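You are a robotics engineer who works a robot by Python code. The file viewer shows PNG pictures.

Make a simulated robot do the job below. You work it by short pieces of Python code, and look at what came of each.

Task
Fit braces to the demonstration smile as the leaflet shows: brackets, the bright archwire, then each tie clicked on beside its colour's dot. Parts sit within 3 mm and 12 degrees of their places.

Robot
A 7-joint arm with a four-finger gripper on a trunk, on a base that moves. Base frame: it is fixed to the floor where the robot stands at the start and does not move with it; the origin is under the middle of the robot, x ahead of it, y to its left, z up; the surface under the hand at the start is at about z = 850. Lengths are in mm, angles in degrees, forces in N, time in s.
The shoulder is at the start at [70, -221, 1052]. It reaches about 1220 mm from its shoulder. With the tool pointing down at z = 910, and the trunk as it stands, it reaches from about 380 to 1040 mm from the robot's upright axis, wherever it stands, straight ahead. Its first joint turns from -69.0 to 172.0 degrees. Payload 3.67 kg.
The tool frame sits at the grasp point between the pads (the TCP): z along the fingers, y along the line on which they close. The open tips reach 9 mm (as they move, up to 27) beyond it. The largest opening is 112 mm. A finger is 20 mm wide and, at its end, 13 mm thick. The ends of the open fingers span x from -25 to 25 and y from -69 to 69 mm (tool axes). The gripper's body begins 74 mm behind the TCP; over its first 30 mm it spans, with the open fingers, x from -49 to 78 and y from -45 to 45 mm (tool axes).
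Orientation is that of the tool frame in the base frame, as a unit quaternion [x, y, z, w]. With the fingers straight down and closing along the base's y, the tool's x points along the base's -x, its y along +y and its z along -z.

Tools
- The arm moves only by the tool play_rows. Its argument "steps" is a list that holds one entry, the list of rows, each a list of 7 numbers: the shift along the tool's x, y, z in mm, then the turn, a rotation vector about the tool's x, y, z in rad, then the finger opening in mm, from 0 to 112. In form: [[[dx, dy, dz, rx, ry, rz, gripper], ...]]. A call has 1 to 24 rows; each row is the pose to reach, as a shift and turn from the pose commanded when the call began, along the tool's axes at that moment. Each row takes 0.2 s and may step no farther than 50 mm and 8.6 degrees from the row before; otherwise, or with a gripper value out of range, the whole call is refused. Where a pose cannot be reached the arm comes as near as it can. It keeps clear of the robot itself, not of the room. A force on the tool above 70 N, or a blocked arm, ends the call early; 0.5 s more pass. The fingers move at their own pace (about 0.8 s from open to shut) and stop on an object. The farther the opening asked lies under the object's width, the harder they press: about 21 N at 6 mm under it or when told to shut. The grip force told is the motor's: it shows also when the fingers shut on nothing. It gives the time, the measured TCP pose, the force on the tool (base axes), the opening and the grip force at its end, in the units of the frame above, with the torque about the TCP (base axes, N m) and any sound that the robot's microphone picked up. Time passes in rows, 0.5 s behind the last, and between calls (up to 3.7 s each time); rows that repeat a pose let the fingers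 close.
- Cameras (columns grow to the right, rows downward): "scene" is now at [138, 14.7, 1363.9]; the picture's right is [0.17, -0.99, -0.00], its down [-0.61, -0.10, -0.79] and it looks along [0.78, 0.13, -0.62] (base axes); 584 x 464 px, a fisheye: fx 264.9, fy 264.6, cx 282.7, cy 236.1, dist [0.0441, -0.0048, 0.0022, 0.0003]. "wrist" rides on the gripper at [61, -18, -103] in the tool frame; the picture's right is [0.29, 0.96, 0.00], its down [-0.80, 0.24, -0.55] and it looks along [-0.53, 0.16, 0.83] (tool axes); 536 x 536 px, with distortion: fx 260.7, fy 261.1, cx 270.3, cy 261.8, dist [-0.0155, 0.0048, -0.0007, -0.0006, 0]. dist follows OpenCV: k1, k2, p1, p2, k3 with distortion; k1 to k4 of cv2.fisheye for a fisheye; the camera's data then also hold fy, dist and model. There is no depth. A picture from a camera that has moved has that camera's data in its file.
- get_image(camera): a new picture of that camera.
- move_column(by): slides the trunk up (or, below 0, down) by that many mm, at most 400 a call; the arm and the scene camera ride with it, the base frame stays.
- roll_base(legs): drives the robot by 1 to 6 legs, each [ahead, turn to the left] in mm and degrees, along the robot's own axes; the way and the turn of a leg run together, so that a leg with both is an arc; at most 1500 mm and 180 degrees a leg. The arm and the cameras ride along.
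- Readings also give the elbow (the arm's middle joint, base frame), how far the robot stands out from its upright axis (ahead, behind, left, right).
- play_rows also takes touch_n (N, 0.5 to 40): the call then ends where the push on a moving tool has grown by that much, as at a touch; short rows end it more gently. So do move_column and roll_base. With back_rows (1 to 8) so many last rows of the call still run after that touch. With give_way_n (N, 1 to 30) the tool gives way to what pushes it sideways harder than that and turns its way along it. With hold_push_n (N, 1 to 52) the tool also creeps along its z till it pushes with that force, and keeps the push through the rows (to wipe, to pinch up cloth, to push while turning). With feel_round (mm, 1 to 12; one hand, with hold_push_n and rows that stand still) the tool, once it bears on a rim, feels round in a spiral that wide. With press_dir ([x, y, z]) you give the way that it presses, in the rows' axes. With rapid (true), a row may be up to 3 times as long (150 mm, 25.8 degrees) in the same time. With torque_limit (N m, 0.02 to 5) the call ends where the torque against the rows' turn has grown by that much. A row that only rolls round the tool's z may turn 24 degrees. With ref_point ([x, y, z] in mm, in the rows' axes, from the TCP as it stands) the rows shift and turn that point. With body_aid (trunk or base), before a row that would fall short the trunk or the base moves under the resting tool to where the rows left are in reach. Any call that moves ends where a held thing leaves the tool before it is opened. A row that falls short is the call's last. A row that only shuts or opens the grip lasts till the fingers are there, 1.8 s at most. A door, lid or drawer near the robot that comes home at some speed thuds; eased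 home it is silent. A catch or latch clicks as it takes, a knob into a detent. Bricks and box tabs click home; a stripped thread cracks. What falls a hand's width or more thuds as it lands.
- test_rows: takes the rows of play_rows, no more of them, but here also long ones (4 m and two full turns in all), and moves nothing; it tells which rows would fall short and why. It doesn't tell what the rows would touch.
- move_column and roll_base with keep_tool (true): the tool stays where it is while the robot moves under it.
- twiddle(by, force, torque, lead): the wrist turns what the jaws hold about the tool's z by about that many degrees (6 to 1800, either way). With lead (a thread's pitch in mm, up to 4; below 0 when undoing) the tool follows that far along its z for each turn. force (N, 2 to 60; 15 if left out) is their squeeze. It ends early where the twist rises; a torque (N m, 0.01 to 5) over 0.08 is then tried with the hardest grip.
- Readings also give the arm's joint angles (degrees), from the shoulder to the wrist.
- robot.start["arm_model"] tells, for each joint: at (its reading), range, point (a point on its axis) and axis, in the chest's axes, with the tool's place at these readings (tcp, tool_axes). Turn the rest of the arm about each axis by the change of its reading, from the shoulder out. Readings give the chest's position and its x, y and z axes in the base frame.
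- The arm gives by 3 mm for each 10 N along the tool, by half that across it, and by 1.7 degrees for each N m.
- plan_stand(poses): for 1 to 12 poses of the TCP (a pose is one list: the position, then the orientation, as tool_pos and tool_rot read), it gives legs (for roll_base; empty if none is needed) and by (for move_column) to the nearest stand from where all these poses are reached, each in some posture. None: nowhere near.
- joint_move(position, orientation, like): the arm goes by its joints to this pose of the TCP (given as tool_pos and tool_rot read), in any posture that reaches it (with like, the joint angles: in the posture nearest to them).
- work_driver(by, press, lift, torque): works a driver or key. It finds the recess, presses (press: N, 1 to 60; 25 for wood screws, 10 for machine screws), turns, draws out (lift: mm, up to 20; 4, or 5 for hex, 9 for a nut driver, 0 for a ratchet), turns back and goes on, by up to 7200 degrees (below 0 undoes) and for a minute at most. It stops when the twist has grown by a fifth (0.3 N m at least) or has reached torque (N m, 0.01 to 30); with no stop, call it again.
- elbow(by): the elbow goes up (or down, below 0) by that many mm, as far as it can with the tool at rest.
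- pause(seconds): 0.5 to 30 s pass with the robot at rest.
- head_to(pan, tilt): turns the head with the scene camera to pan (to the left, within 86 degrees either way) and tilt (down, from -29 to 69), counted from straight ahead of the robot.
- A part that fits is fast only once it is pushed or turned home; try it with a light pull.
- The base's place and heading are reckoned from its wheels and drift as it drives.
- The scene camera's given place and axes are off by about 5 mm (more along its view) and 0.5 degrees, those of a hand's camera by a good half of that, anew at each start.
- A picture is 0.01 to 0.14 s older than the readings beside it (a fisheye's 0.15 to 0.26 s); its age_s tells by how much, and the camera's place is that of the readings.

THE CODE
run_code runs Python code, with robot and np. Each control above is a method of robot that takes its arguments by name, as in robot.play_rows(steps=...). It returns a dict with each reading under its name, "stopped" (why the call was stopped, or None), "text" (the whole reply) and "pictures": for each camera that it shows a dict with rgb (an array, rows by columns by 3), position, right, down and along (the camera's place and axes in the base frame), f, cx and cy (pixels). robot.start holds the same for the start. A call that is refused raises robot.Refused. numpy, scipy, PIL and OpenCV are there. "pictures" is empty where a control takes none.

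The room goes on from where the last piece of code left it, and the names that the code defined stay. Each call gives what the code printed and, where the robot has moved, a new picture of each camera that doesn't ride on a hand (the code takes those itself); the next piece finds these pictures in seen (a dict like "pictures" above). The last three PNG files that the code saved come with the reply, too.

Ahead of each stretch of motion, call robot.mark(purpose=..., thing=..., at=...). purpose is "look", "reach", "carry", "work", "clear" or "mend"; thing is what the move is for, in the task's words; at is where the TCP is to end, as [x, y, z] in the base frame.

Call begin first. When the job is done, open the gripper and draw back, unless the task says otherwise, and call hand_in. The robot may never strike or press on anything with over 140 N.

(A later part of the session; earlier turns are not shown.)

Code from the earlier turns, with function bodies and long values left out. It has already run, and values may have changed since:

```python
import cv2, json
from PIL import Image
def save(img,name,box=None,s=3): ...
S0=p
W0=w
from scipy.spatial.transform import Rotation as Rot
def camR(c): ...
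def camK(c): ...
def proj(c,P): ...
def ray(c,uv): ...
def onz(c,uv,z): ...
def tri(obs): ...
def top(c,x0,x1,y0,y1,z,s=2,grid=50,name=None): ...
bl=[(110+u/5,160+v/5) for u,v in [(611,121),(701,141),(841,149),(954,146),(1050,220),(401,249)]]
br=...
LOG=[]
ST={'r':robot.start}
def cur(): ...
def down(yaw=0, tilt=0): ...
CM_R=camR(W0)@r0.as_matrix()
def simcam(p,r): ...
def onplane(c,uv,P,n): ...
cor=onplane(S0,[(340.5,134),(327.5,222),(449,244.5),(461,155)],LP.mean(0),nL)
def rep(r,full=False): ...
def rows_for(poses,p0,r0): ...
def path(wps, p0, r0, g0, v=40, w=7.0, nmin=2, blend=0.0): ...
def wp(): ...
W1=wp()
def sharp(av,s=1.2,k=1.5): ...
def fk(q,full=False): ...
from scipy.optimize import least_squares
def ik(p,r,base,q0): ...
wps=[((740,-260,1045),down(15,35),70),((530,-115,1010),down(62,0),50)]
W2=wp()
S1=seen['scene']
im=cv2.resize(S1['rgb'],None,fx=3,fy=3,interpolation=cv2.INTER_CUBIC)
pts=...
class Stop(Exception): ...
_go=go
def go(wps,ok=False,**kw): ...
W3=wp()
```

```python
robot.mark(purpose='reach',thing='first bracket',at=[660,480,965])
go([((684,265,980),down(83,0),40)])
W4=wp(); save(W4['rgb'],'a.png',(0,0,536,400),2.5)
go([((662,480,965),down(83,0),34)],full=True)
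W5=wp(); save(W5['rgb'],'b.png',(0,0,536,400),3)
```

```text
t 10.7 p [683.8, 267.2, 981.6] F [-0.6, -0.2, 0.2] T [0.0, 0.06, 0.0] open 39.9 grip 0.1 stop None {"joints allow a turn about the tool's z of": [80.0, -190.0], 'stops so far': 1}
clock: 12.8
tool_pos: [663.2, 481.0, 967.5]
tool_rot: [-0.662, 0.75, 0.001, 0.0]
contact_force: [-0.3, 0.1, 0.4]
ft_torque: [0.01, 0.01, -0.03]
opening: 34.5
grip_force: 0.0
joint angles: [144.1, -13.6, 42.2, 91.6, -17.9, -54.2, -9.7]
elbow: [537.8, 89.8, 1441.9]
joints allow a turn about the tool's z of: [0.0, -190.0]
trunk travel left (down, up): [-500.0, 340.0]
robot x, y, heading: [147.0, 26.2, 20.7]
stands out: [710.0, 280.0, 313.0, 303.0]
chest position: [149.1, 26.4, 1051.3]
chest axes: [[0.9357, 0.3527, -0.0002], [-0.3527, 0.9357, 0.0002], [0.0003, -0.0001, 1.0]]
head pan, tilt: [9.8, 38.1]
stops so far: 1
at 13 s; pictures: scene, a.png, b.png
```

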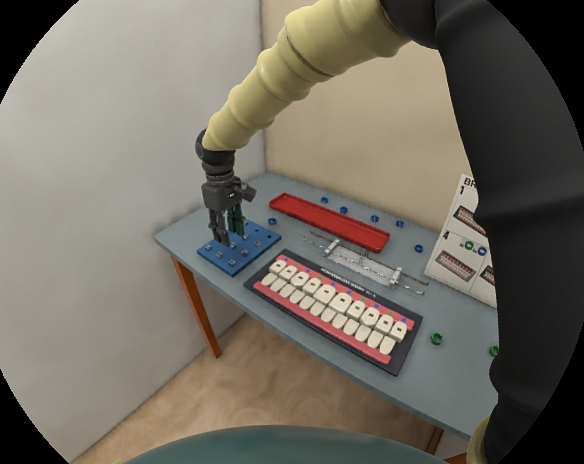

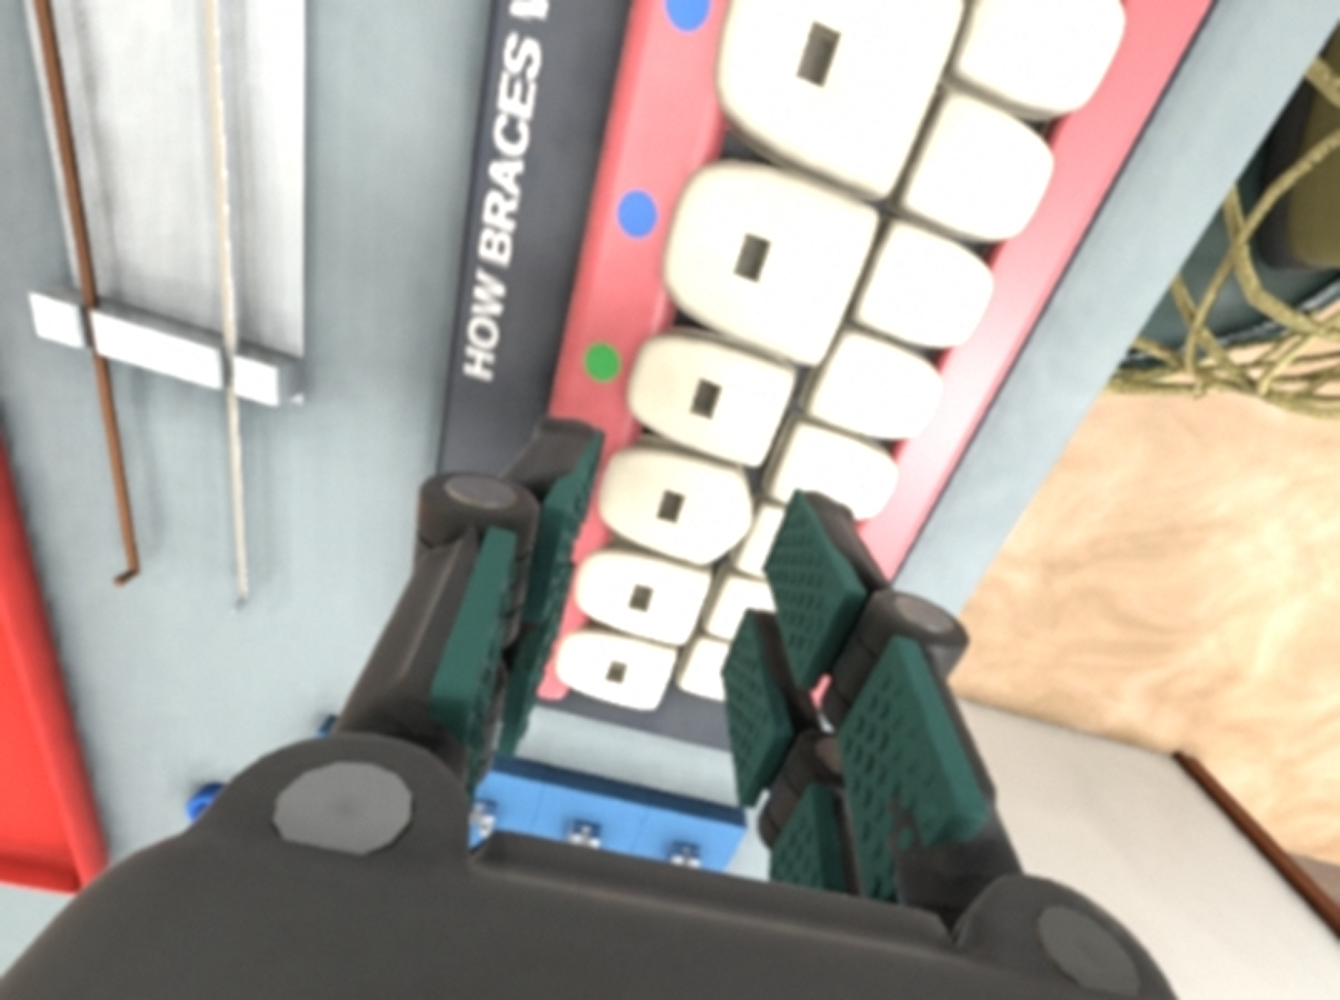

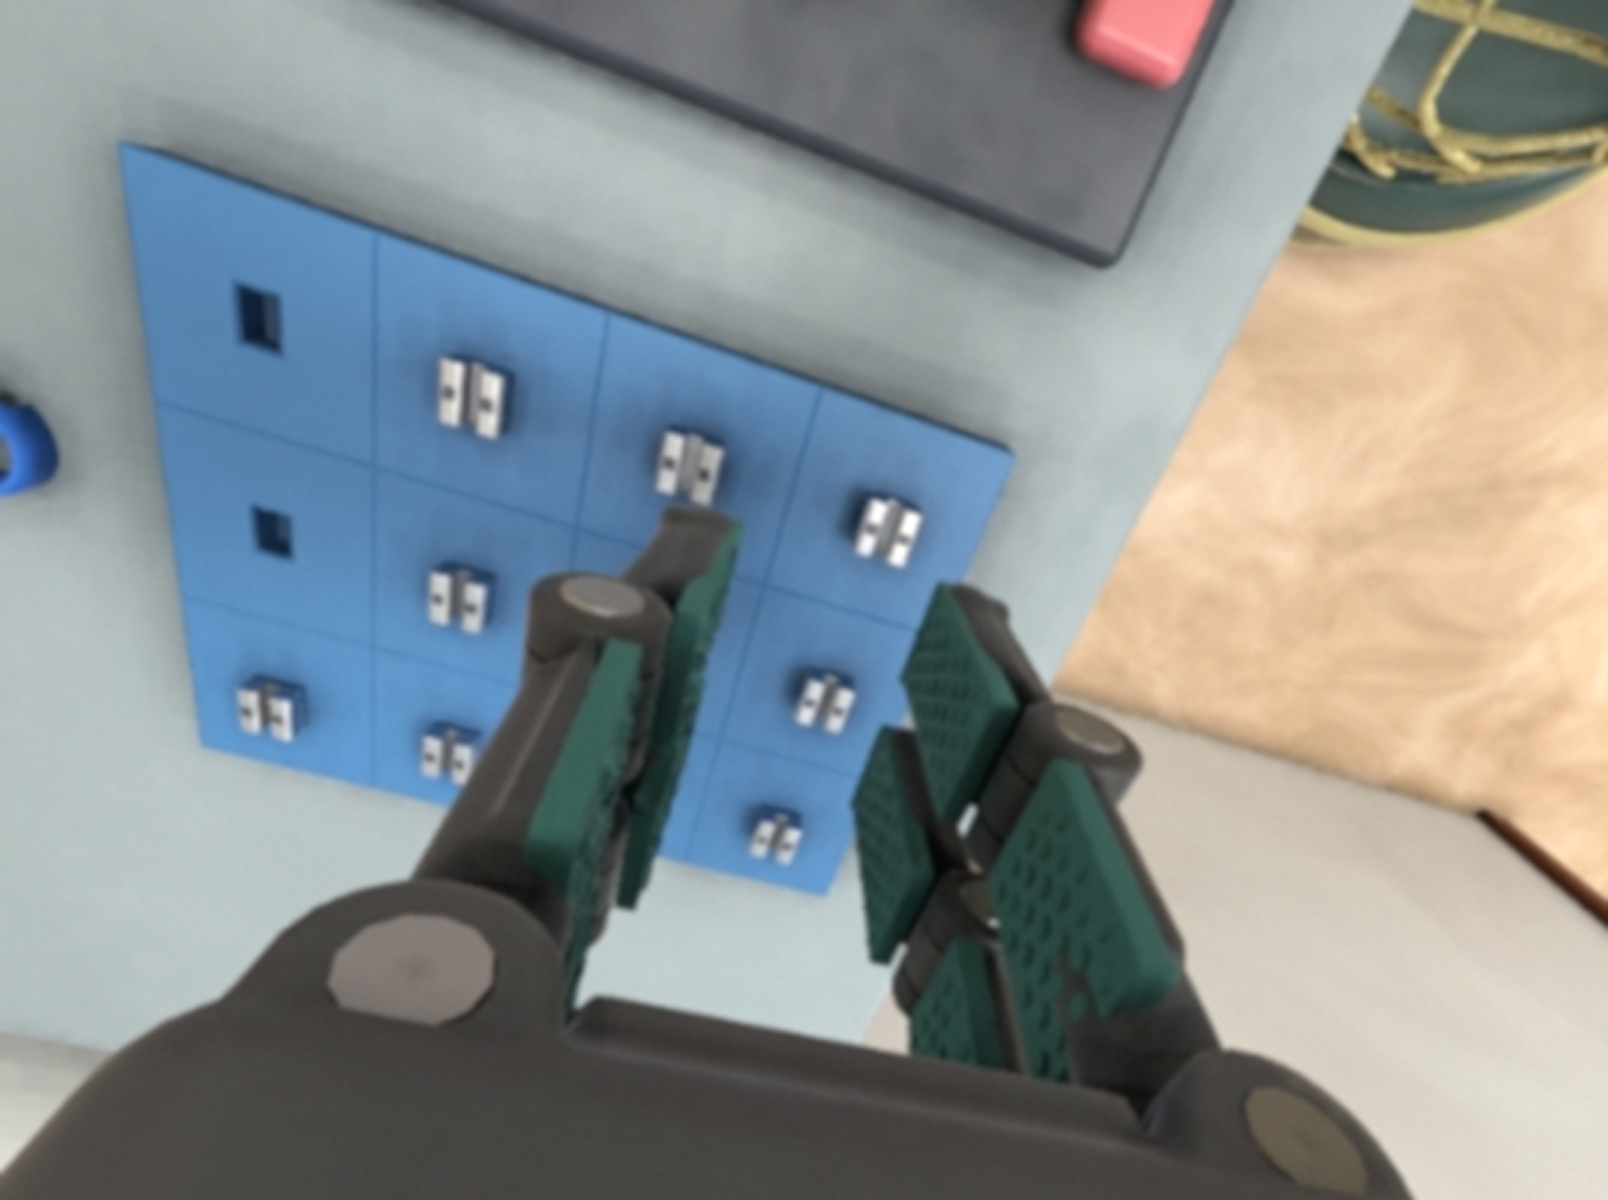

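```python
def blob(c,uv,rad=12,mode='dark'):
    im=c['rgb'].astype(float); u,v=int(round(uv[0])),int(round(uv[1]))
    y0=max(0,v-rad);x0=max(0,u-rad)
    sub=im[y0:v+rad+1,x0:u+rad+1]
    if mode=='dark': g=-sub.mean(2)
    elif mode=='dot': g=-sub[...,0]
    ce=g[v-y0,u-x0]; bg=np.median(np.r_[g[0],g[-1],g[:,0],g[:,-1]])
    w=(g-bg)/(ce-bg)
    n,lab=cv2.connectedComponents((w>0.4).astype(np.uint8)); m=lab==lab[v-y0,u-x0]
    m=cv2.dilate(m.astype(np.uint8),np.ones((3,3)))>0
    w=np.clip((w-0.25)/0.4,0,1)*m
    Y,X=np.mgrid[:w.shape[0],:w.shape[1]]
    return np.array([(w*X).sum()/w.sum()+x0,(w*Y).sum()/w.sum()+y0])
def px(u,v,s,o=(0,0)): return np.array([(u+0.5)/s-0.5+o[0],(v+0.5)/s-0.5+o[1]])
h3={10:(961,245),9:(904,405),8:(856,546),7:(815,662),6:(778,767),5:(743,868),4:(716,943)}
h4={6:(818,54),5:(752,257),4:(705,398),3:(670,507),2:(641,597),1:(616,671)}
h3={k:blob(W3,px(*v,3),14 if k>7 else 8) for k,v in h3.items()}
h4={k:blob(W4,px(*v,2.5),15 if k>4 else 9) for k,v in h4.items()}
for k in (6,5,4): print(k,tri([(W3,h3[k]),(W4,h4[k])]))
d3={5:(651,840),4:(631,918),3:(616,981)}; d4={5:(636,214),4:(601,362)}
for k in (5,4): print('dot',k,tri([(W3,blob(W3,px(*d3[k],3),7,'dot')),(W4,blob(W4,px(*d4[k],2.5),12,'dot'))]))
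for z in (876,879,882):
    print(z); print(onz(W3,list(h3.values()),z)[:,:2].T); print(onz(W4,list(h4.values()),z)[:,:2].T)
for c in (W2,W3,W4,W5):
    tr=Rot.from_quat(c['tr']); print(tr.inv().apply(c['position']-c['tp']),np.degrees(Rot.from_matrix(CM_R.T@camR(c)@tr.as_matrix()).as_rotvec()))
for l in LOG:
    ch=np.array(l['chest axes']).T; print(ch@fk(l['joint angles'])[0]+l['chest position']-l['tool_pos'])
save(sharp(W5['rgb'].astype(float)),'a.png',(130,100,330,260),7)
save(sharp(W4['rgb'].astype(float)),'b.png',(170,290,320,360),8)
```

```text
6 (array([666.18, 165.66, 872.45]), [array([0.3, 0.1]), array([-0.5, -0.2])])
5 (array([672.3 , 209.67, 872.59]), [array([0.4, 0.1]), array([-0.5, -0.2])])
4 (array([677.81, 248.56, 872.54]), [array([0.3, 0.1]), array([-0.4, -0.1])])
dot 5 (array([706.85, 205.03, 868.89]), [array([1.8, 0.4]), array([-2.7, -1. ])])
dot 4 (array([710.64, 244.22, 869.32]), [array([0.4, 0.1]), array([-0.5, -0.1])])
876
[[646.72 651.45 656.47 661.37 666.69 672.78 678.16]
 [ 19.31  53.18  89.35 124.9  163.35 206.73 244.96]]
[[666.32 672.27 677.74 682.56 687.42 692.2 ]
 [166.35 209.64 247.89 283.35 319.26 353.38]]
879
[[647.16 651.82 656.77 661.6  666.85 672.85 678.15]
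 [ 19.45  52.83  88.49 123.54 161.44 204.21 241.9 ]]
[[666.73 672.59 677.98 682.73 687.53 692.23]
 [166.91 209.58 247.27 282.22 317.61 351.24]]
882
[[647.6  652.2  657.07 661.83 667.   672.92 678.14]
 [ 19.58  52.48  87.63 122.18 159.54 201.69 238.84]]
[[667.14 672.91 678.22 682.9  687.63 692.26]
 [167.47 209.51 246.66 281.09 315.97 349.1 ]]
[  60.38  -17.9  -104.51] [ 0.06  0.06 -0.06]
[  61.9   -18.96 -104.89] [ 0.04 -0.05  0.01]
[  60.31  -17.69 -101.94] [ 0.01  0.02 -0.13]
[  60.49  -17.91 -104.81] [0.2  0.03 0.  ]
[ 0.88  0.58 -0.14]
[ 0.43 -0.79  0.13]
[-0.   -0.24  0.12]
[-0.44  1.35 -0.25]
[-0.48  0.92 -2.6 ]
[-0.21  0.84 -0.99]
at 13 s; pictures: a.png, b.png
```

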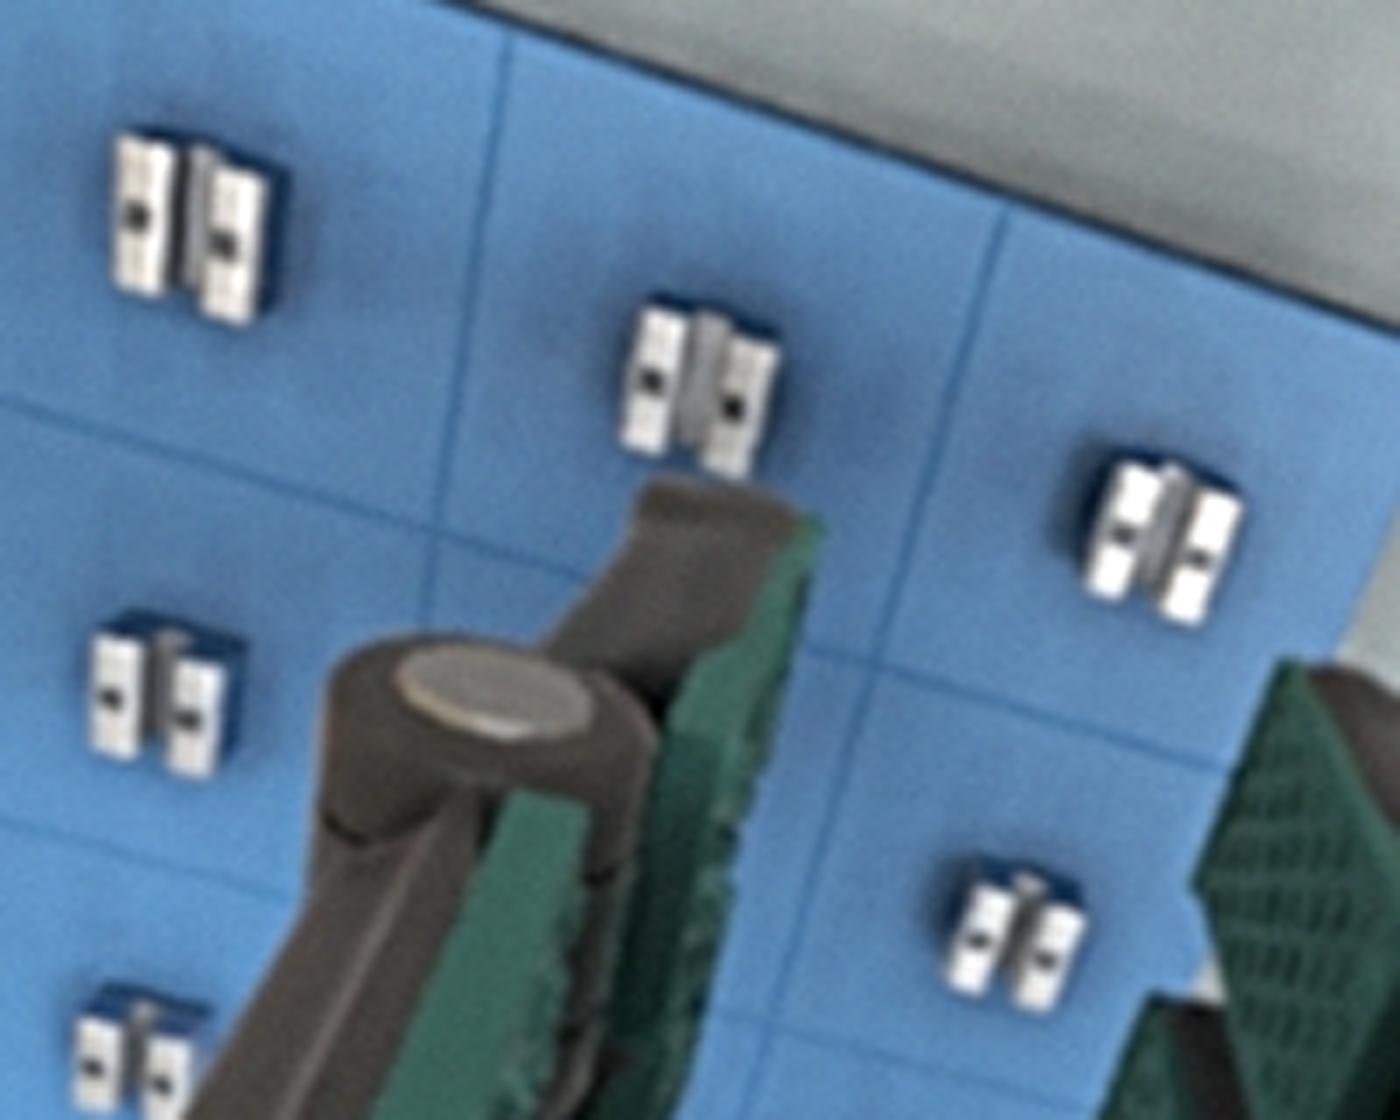

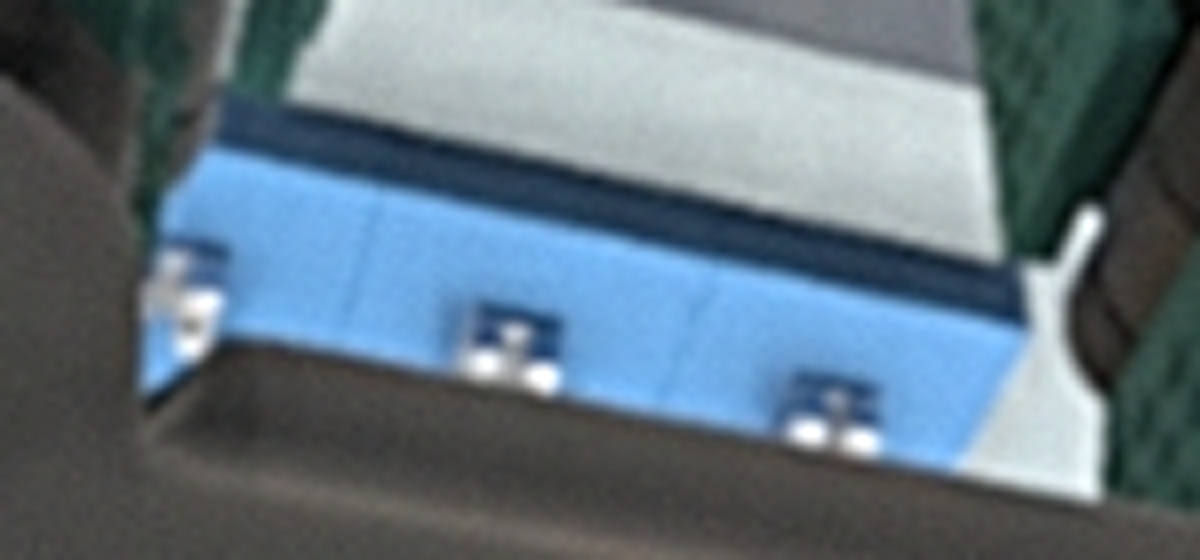

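```python
o4=(170,290)
print('card corner',tri([(W4,px(1028,327,8,o4)),(W5,px(1014,455,3))]))
print('grid',tri([(W4,px(715,263,8,o4)),(W5,px(821,391,3))]),tri([(W4,px(382,187,8,o4)),(W5,px(609,315,3))]))
print('dot',tri([(W4,px(193,328,8,o4)),(W5,px(226,243,7,(130,100)))]))
print('bottom corner',tri([(W4,px(1012,262,8,o4)),(S1,px(249,380,3,(150,150)))]))
G=[(120,142),(376,237),(609,315),(821,391),(1014,455),(159,402),(375,467),(576,527),(766,584),(182,596),(373,648),(719,735),(201,745),(372,787),(690,863),(826,895)]
gi=[(4,0),(3,0),(2,0),(1,0),(0,0),(4,1),(3,1),(2,1),(1,1),(4,2),(3,2),(1,2),(4,3),(3,3),(1,3),(0,3)]
Guv=np.array([px(*g,3) for g in G])
for z in (856,858,860,862):
    P=onz(W5,Guv,z); A=np.c_[np.array(gi),np.ones(len(gi))]; s,res,_,_=np.linalg.lstsq(A,P[:,:2],rcond=None)
    print(z,np.linalg.norm(s[:2],axis=1),np.degrees(np.arctan2(s[0,1],s[0,0])),np.degrees(np.arctan2(-s[1,0],s[1,1])),s[2],np.sqrt(res/len(gi)))
top(W5,600,830,420,600,868,6,50,'a.png');
top(W3,620,720,0,150,872.5,9,10,'b.png');
```

```text
card corner (array([615.17, 450.32, 858.03]), [array([0.5, 0.1]), array([-0.8, -0.1])])
grid (array([666.44, 444.07, 858.16]), [array([0.2, 0. ]), array([-0.4, -0. ])]) (array([718.16, 436.45, 858.21]), [array([ 0., -0.]), array([-0., -0.])])
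dot (array([743.25, 458.24, 870.33]), [array([-0.2,  0. ]), array([ 0.3, -0. ])])
bottom corner (array([619.1 , 446.13, 850.16]), [array([-0.3,  0.9]), array([0.2, 0.4])])
856 [52.97 52.71] -7.826175842737617 -7.7835332624338704 [613.64 450.89] [0.59 0.49]
858 [52.48 52.22] -7.826175842737582 -7.783533262433912 [614.19 450.59] [0.58 0.49]
860 [51.99 51.73] -7.826175842737674 -7.783533262433876 [614.75 450.29] [0.58 0.48]
862 [51.5  51.24] -7.826175842737661 -7.783533262433783 [615.3  449.99] [0.57 0.48]
at 13 s; pictures: a.png, b.png
```

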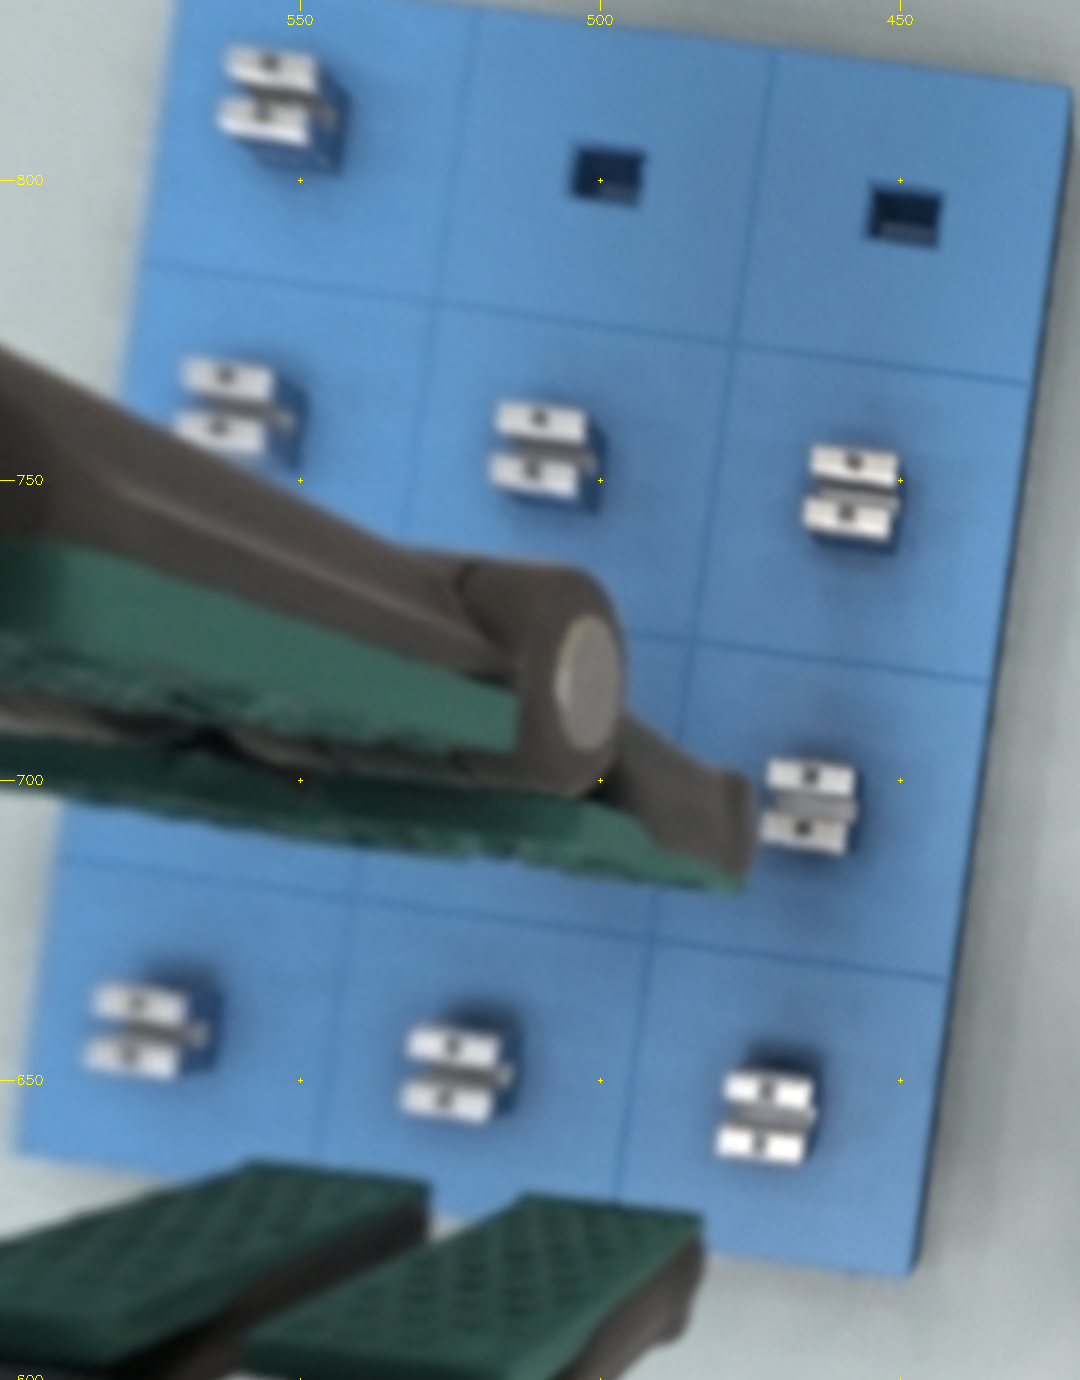

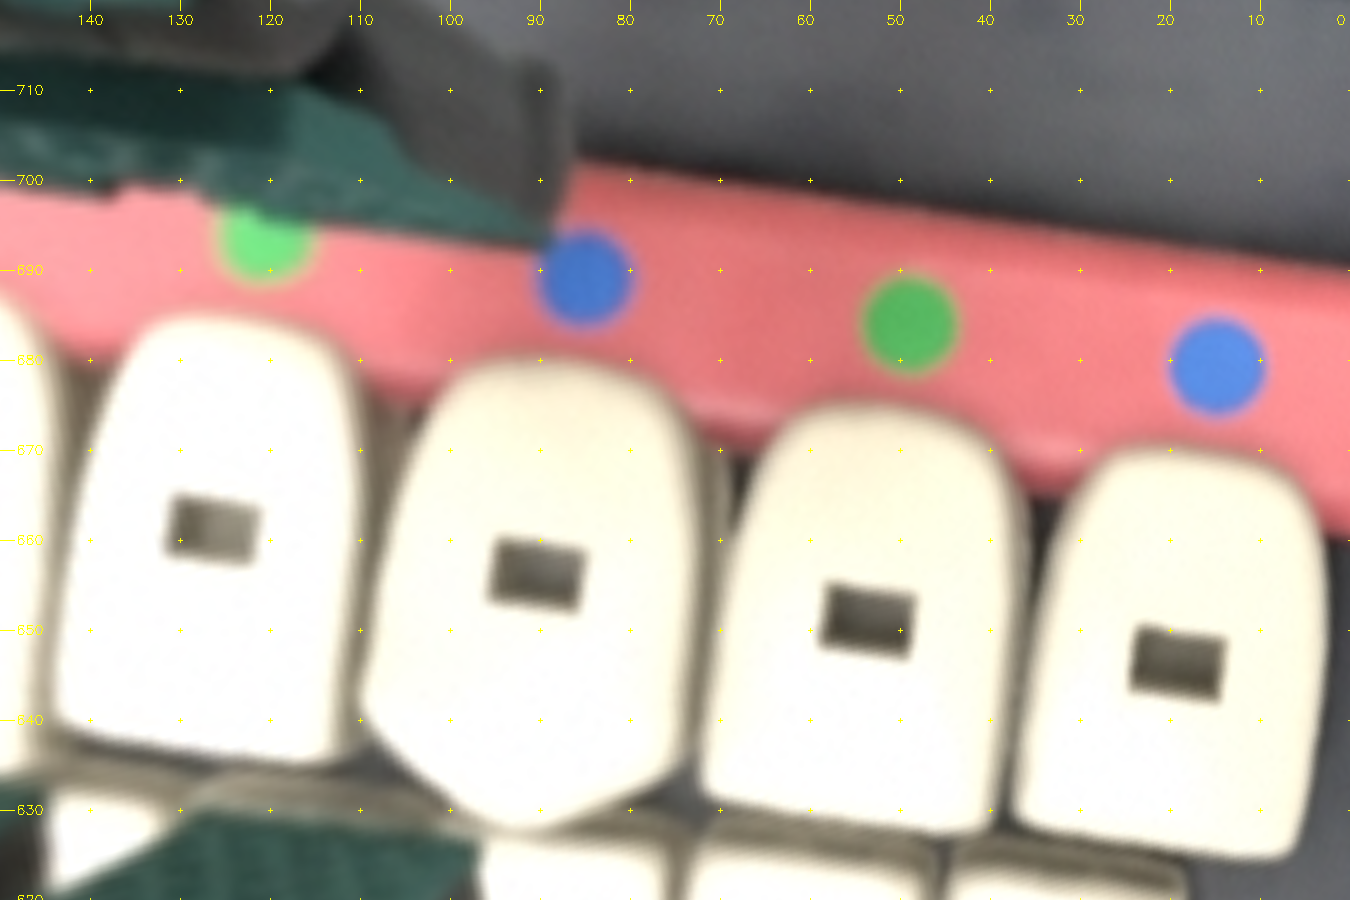

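```python
def br8(c,box,s=8,gam=0.6):
    im=c['rgb'][box[1]:box[3],box[0]:box[2]].astype(float)
    im=(255*(im/255)**gam).astype(np.uint8)
    return cv2.resize(im,None,fx=s,fy=s,interpolation=cv2.INTER_CUBIC)
Image.fromarray(np.vstack([np.hstack([br8(W1,(120,140,200,290),6),br8(W1,(330,200,480,350),6)])])).save('a.png')
Image.fromarray(np.hstack([br8(W2,(150,150,230,310),6),br8(W2,(295,190,400,350),6)])).save('b.png')
Image.fromarray(br8(W5,(190,160,360,330),7)).save('c.png')
```

```text
at 13 s; pictures: a.png, b.png, c.png
```

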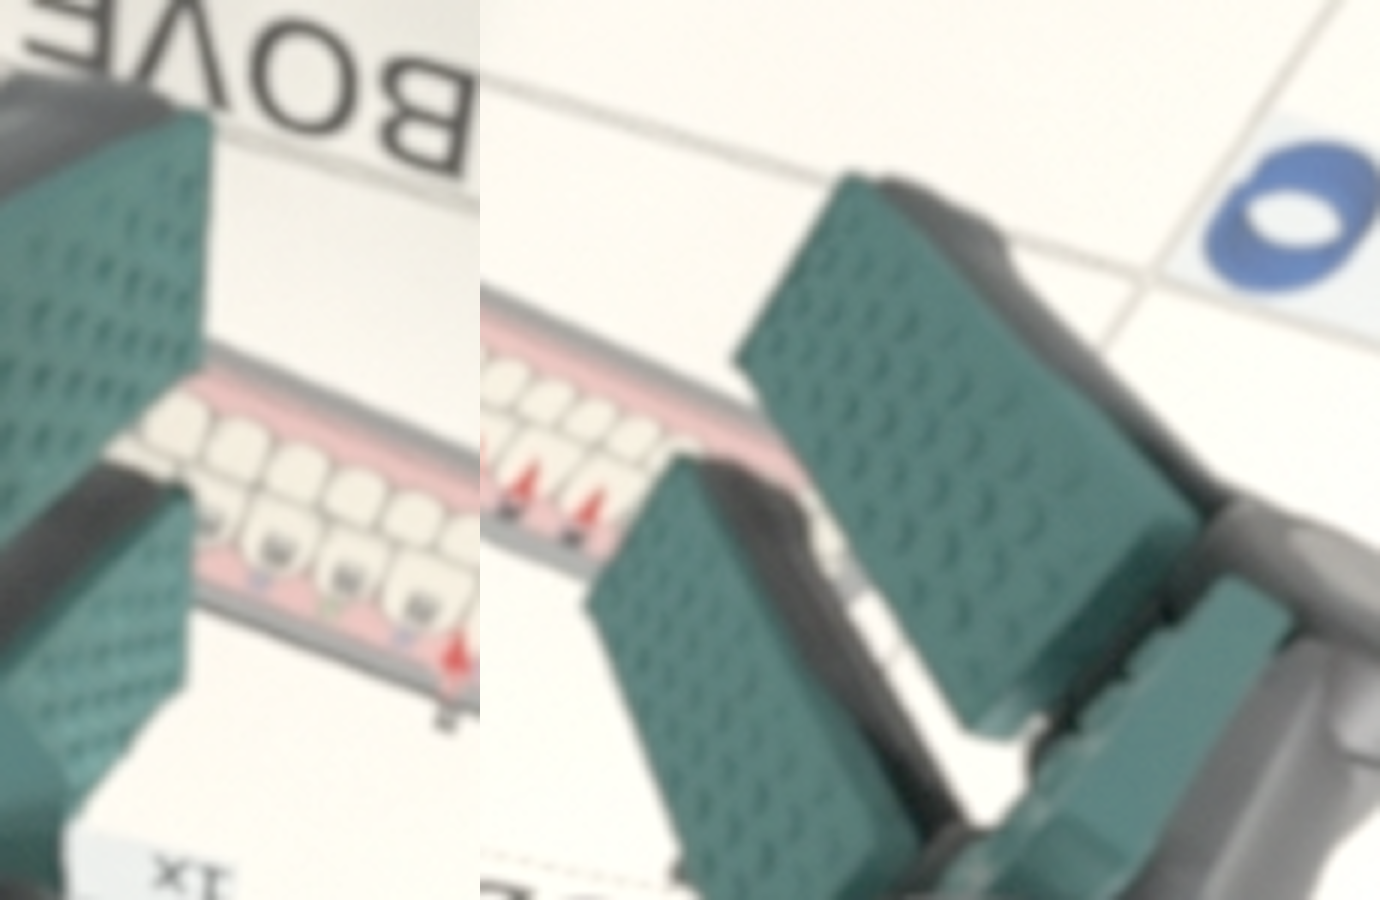

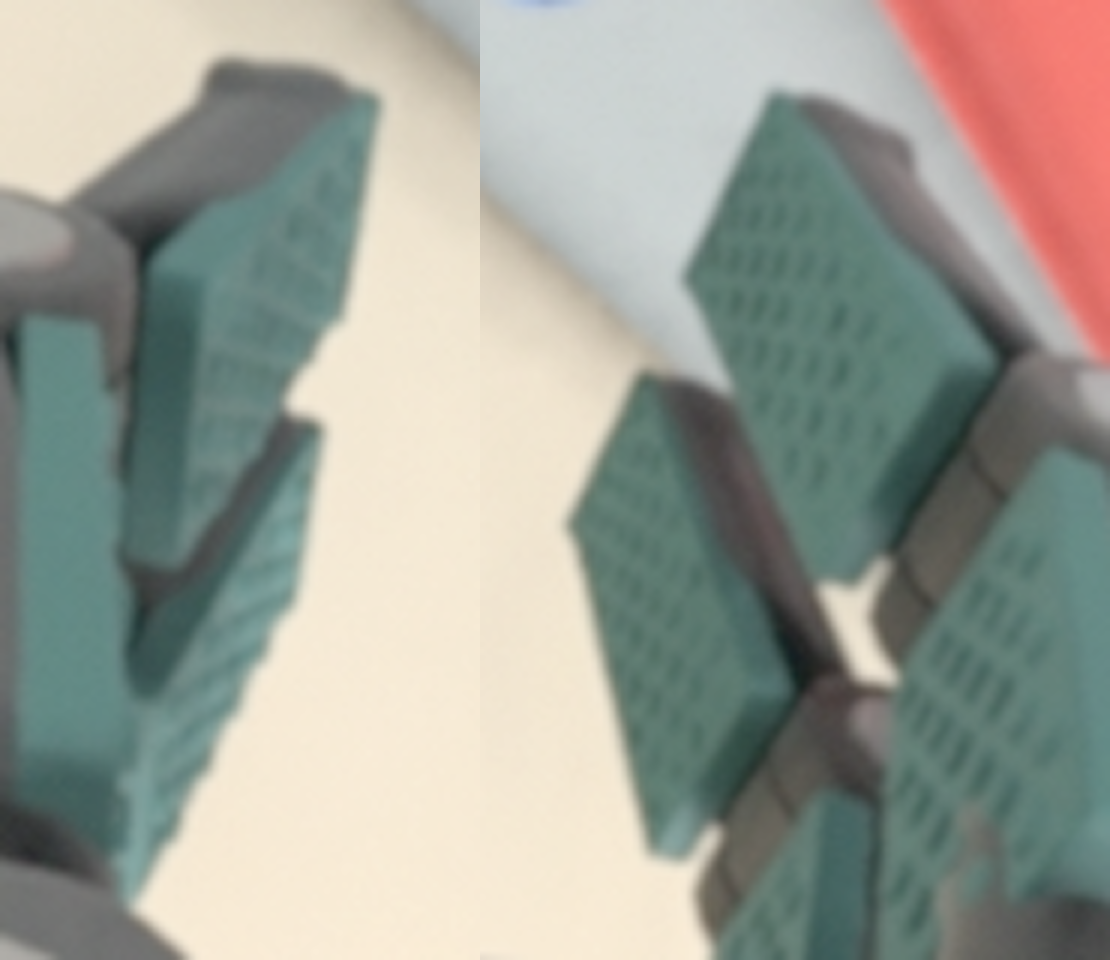

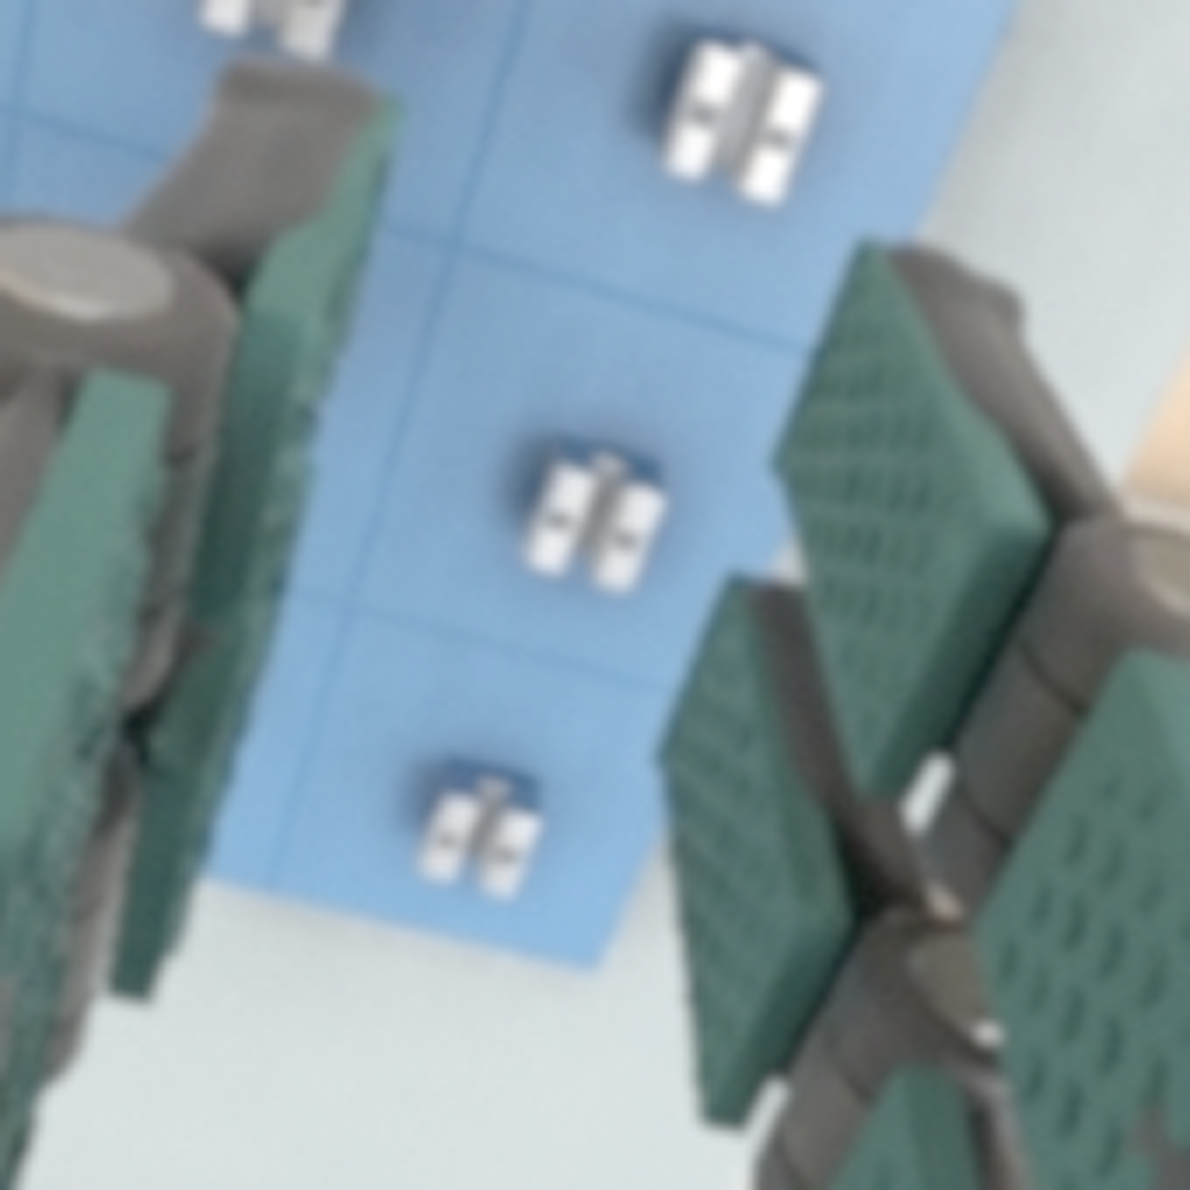

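```python
obsF=[]
for i,(u,v) in enumerate([(213,117),(202,368),(194,490),(186,686)]): obsF.append((0,-1,i,px(u,v,6,(120,140))))
for i,(u,v) in enumerate([(847,170),(731,357),(677,451),(583,604)]): obsF.append((0,1,i,px(u-480,v,6,(330,200))))
for i,(u,v) in enumerate([(381,97),(342,318),(325,427),(294,603)]): obsF.append((1,-1,i,px(u,v,6,(150,150))))
for i,(u,v) in enumerate([(772,89),(683,278),(640,372),(567,525)]): obsF.append((1,1,i,px(u-480,v,6,(295,190))))
obsF.append((2,-1,0,px(405,99,7,(190,160))))
for i,(u,v) in enumerate([(860,238),(772,465),(728,574),(657,756)]): obsF.append((2,1,i,px(u,v,7,(190,160))))
ops=[111.7,68.1,34.5]
# nominal mount: mean of readings
Ms=[camR(c)@Rot.from_quat(c['tr']).as_matrix() for c in (W1,W2,W3,W4,W5)]
CM_R0=Rot.from_matrix(np.array(Ms)).mean().as_matrix(); CM_t0=np.array([61,-18,-103.3])
def tcam(t,Rm):
    c=dict(W0); c['position']=np.array(t,float); c['right'],c['down'],c['along']=Rm; return c
def fF(x,ret=False):
    c=tcam(CM_t0+x[:3],CM_R0@Rot.from_rotvec(np.radians(x[3:6])).as_matrix())
    xs=[x[9],x[10],-x[10],-x[9]]
    r=[]
    for k,s,i,uv in obsF: r+=list((proj(c,[xs[i],s*(ops[k]/2+x[11]),x[6+k]])-uv)/0.4)
    if ret: return c,np.array(r).reshape(-1,2)*0.4
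    return np.r_[r,x[:3]/2,x[3:6]/0.25,(x[6]-9)/0.5,(x[9]-24.7)/0.5,(x[10]-5.3)/0.5,x[11]/0.5]
s=least_squares(fF,np.r_[np.zeros(6),9,22,26,25,5,0]); print(s.x); print(np.sqrt(np.diag(np.linalg.inv(s.jac.T@s.jac))))
TC,res=fF(s.x,True); print(res.T)
```

```text
[ 0.84  1.19 -2.43 -0.01 -0.04 -0.14  9.15 23.47 26.65 24.51  5.28  0.13]
[0.44 0.49 0.64 0.17 0.2  0.09 0.49 0.55 0.6  0.1  0.07 0.14]
[[ 0.23 -0.15  0.14 -0.16  0.11  0.2  -0.24 -0.01 -0.14  0.06 -0.17  0.02  0.15  0.12 -0.05  0.05  0.09  0.08 -0.08 -0.08 -0.26]
 [-0.15  0.17  0.11  0.04 -0.2   0.25  0.05 -0.19 -0.05  0.01 -0.14 -0.11  0.18  0.12 -0.07 -0.13  0.32 -0.08 -0.28  0.03  0.11]]
at 13 s; pictures: none, as the robot has not moved
```

```python
MT=TC['position'].copy(); MR=camR(TC)
def tipz(o): return -28.5+np.sqrt(55.2**2-(o/2-15.5)**2)
def pose_of(c):
    # tool pose from the reading and the camera's own data
    r1=Rot.from_quat(c['tr']); r2=Rot.from_matrix(camR(c).T@CM_R0)
    r=Rot.concatenate([r1,r2]).mean()
    p=(c['tp']+c['position']-r.apply(CM_t0))/2
    return p,r
def ccam(c,p=None,r=None):
    if p is None: p,r=pose_of(c)
    d=dict(c); d['position']=p+r.apply(MT); d['right'],d['down'],d['along']=MR@r.as_matrix().T; return d
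C3,C4,C5=ccam(W3),ccam(W4),ccam(W5)
for k in (6,5,4): print(k,tri([(C3,h3[k]),(C4,h4[k])]))
print('card corner',tri([(C4,px(1028,327,8,o4)),(C5,px(1014,455,3))]))
print('grid',tri([(C4,px(715,263,8,o4)),(C5,px(821,391,3))]),tri([(C4,px(382,187,8,o4)),(C5,px(609,315,3))]))
print('dot',tri([(C4,px(193,328,8,o4)),(C5,px(226,243,7,(130,100)))]))
ZC=861.0;ZB=873.0
P=onz(C5,Guv,ZC); A=np.c_[np.array(gi),np.ones(len(gi))]; GS=np.linalg.lstsq(A,P[:,:2],rcond=None)[0]; print(GS,np.linalg.norm(GS[:2],axis=1))
def cell(i,j): return np.r_[np.array([i+.5,j+.5,1])@GS,ZB]
dots={(2,0):[(137,217),(226,243)],(1,0):[(651,381),(736,405)],(0,0):[(1125,535),(1200,558)],(2,1):[(110,698),(188,719)],(0,1):[(981,941),(1046,961)]}
for k,v in dots.items():
    Q=onz(C5,[px(*a,7,(130,100)) for a in v],ZB); print(k,Q.mean(0)-cell(*k),np.linalg.norm(Q[0]-Q[1]))
YAW=82.2; RW=down(YAW); XT=RW.apply([1,0,0]); YT=RW.apply([0,1,0])
tg=cell(0,0)-15*XT; tg[2]=913
robot.mark(purpose='reach',thing='bracket',at=[*tg[:2],891])
go([(tg,RW,27)],nmin=3)
W6=wp(); save(W6['rgb'],'a.png',(150,80,420,340),4)
print(tg,pose_of(W6)[0],ST['r']['tool_rot'])
```

```text
6 (array([664.82, 164.49, 875.68]), [array([0.4, 0.1]), array([-0.6, -0.2])])
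5 (array([671.  , 208.48, 875.43]), [array([0.4, 0.1]), array([-0.7, -0.2])])
4 (array([676.58, 247.47, 875.04]), [array([0.4, 0.1]), array([-0.6, -0.2])])
card corner (array([614.47, 449.05, 861.11]), [array([0.3, 0.1]), array([-0.6, -0.1])])
grid (array([665.53, 442.71, 861.26]), [array([0.2, 0. ]), array([-0.3, -0. ])]) (array([717.06, 435.02, 861.23]), [array([ 0.1, -0. ]), array([-0.2, -0. ])])
dot (array([742.08, 456.61, 873.38]), [array([-0.,  0.]), array([ 0., -0.])])
[[ 51.65  -7.23]
 [  7.17  51.36]
 [613.66 449.31]] [52.16 51.86]
(2, 0) [ 0.14 -0.73  0.  ] 8.653412653828234
(1, 0) [ 0.21 -0.82  0.  ] 8.974241781616271
(0, 0) [ 0.18 -0.58  0.  ] 8.682609115197996
(2, 1) [ 0.35 -0.57  0.  ] 8.707720871489336
(0, 1) [ 0.46 -0.36  0.  ] 8.560962431909081
t 14.2 p [645.7, 484.2, 912.8] F [0.9, 0.0, 1.1] T [0.02, 0.02, 0.03] open 27.0 grip 0.0 stop None {"joints allow a turn about the tool's z of": [0.0, -200.0], 'stops so far': 1}
[645.11 486.24 913.  ] [645.25 484.24 913.04] [-0.659, 0.752, -0.001, -0.001]
at 14 s; pictures: scene, a.png
```

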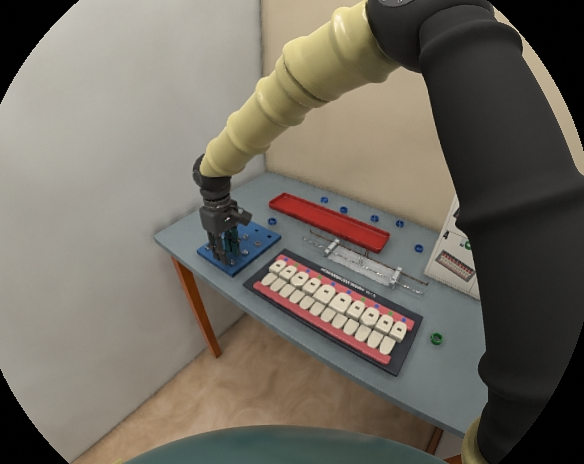

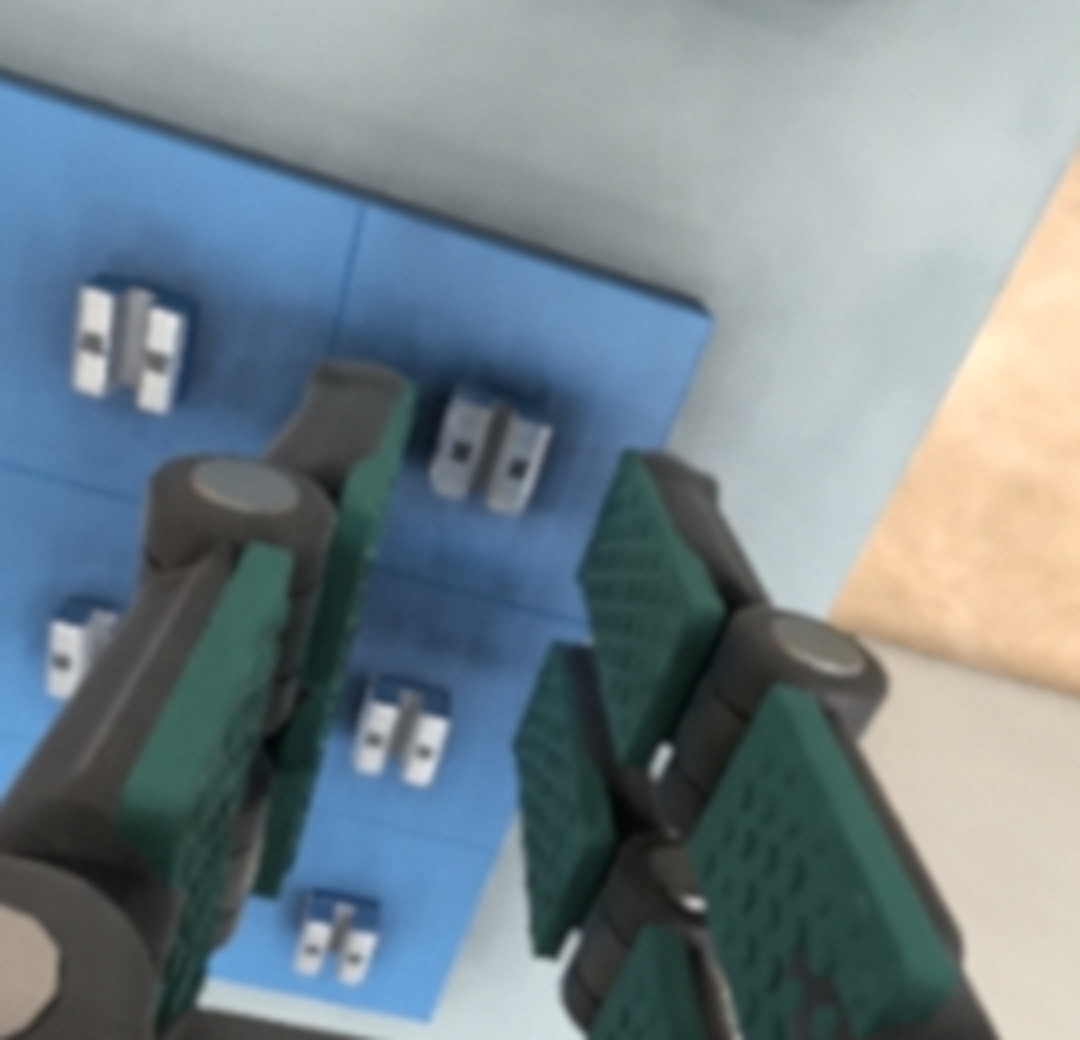

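```python
def rect(c,P,ax,ay,half=(12,12),s=6):
    # picture of the plane through P: rows along ax, columns along ay
    a=np.arange(-half[0]*s,half[0]*s+1)/s;b=np.arange(-half[1]*s,half[1]*s+1)/s
    Aa,Bb=np.meshgrid(a,b,indexing='ij')
    uv=proj(c,np.array(P)+Aa[...,None]*np.array(ax)+Bb[...,None]*np.array(ay)).astype(np.float32)
    return cv2.remap(c['rgb'].astype(np.float32),uv[...,0],uv[...,1],cv2.INTER_CUBIC)
def finddots(c,P,ax,ay,rng=4,sep=8.75):
    s=8;H=rng+8
    im=rect(c,P,ax,ay,(H,H),s); g=np.log(np.clip(im.mean(2),5,300))
    gs=cv2.GaussianBlur(g,(0,0),0.55*s); k=int(2.6*s)
    # a dark mark: darker than both neighbours along the slot
    resp=np.minimum(np.roll(gs,k,0),np.roll(gs,-k,0))-gs
    k2=int(1.7*s); r2=np.minimum(np.roll(gs,k2,1),np.roll(gs,-k2,1))-gs
    resp=resp+0.5*np.clip(r2,-0.2,0.3)
    best=(-9,)
    h=int(round(sep*s/2))
    for d in range(-4,5):
        sc=np.minimum(np.roll(resp,(d,h),(0,1)),np.roll(resp,(-d,-h),(0,1)))
        sub=sc[(H-rng)*s:(H+rng)*s+1,(H-rng)*s:(H+rng)*s+1]
        i,j=np.unravel_index(sub.argmax(),sub.shape)
        if sub[i,j]>best[0]: best=(sub[i,j],i+(H-rng)*s,j+(H-rng)*s,d)
    sc,i,j,d=best; out=[]
    for sg in (-1,1):
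        ci,cj=i+sg*d,j+sg*h; w=int(0.9*s)
        sub=gs[ci-w:ci+w+1,cj-w:cj+w+1]; a,b=np.unravel_index(sub.argmin(),sub.shape)
        out.append([(ci-w+a)/s-H,(cj-w+b)/s-H])
    out=np.array(out); Q=np.array(P)+out[:,:1]*np.array(ax)+out[:,1:]*np.array(ay)
    v=np.clip(im,0,255).astype(np.uint8).copy()
    for a,b in out: cv2.circle(v,(int((b+H)*s),int((a+H)*s)),2,(255,0,0),-1)
    dd=out[1]-out[0]
    return dict(P=Q.mean(0),Q=Q,uv=proj(c,Q),sep=np.linalg.norm(dd),ang=np.degrees(np.arctan2(-dd[0],dd[1])),score=sc,im=v)
C6=ccam(W6); ims=[];F={}
for k in [(0,0),(1,0),(0,1),(0,2)]:
    f=finddots(C6,cell(*k),XT,YT); F[k]=f; ims.append(f['im']); print(k,f['P'],f['P']-cell(*k),round(f['sep'],2),round(f['ang'],1),round(f['score'],2))
print([np.linalg.norm(F[a]['P']-F[b]['P']) for a,b in [((0,0),(1,0)),((0,0),(0,1)),((0,1),(0,2))]])
p,r=pose_of(W6); print(r.inv().apply(F[(0,0)]['P']-p), np.degrees((r.inv()*RW).as_rotvec()))
Image.fromarray(np.hstack(ims)).save('a.png')
```

```text
(0, 0) [644.68 470.72 873.  ] [ 1.61 -0.66  0.  ] 8.38 0.9 0.79
(1, 0) [696.09 463.52 873.  ] [ 1.36 -0.63  0.  ] 8.63 0.8 0.7
(0, 1) [652.03 521.99 873.  ] [ 1.79 -0.75  0.  ] 8.75 -0.0 0.51
(0, 2) [659.28 573.09 873.  ] [ 1.88 -1.01  0.  ] 8.25 -0.0 0.37
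[np.float64(51.907487945887105), np.float64(51.7965089653973), np.float64(51.60866718394923)]
[13.34 -1.23 40.09] [-0.01 -0.2   0.19]
at 14 s; pictures: a.png
```

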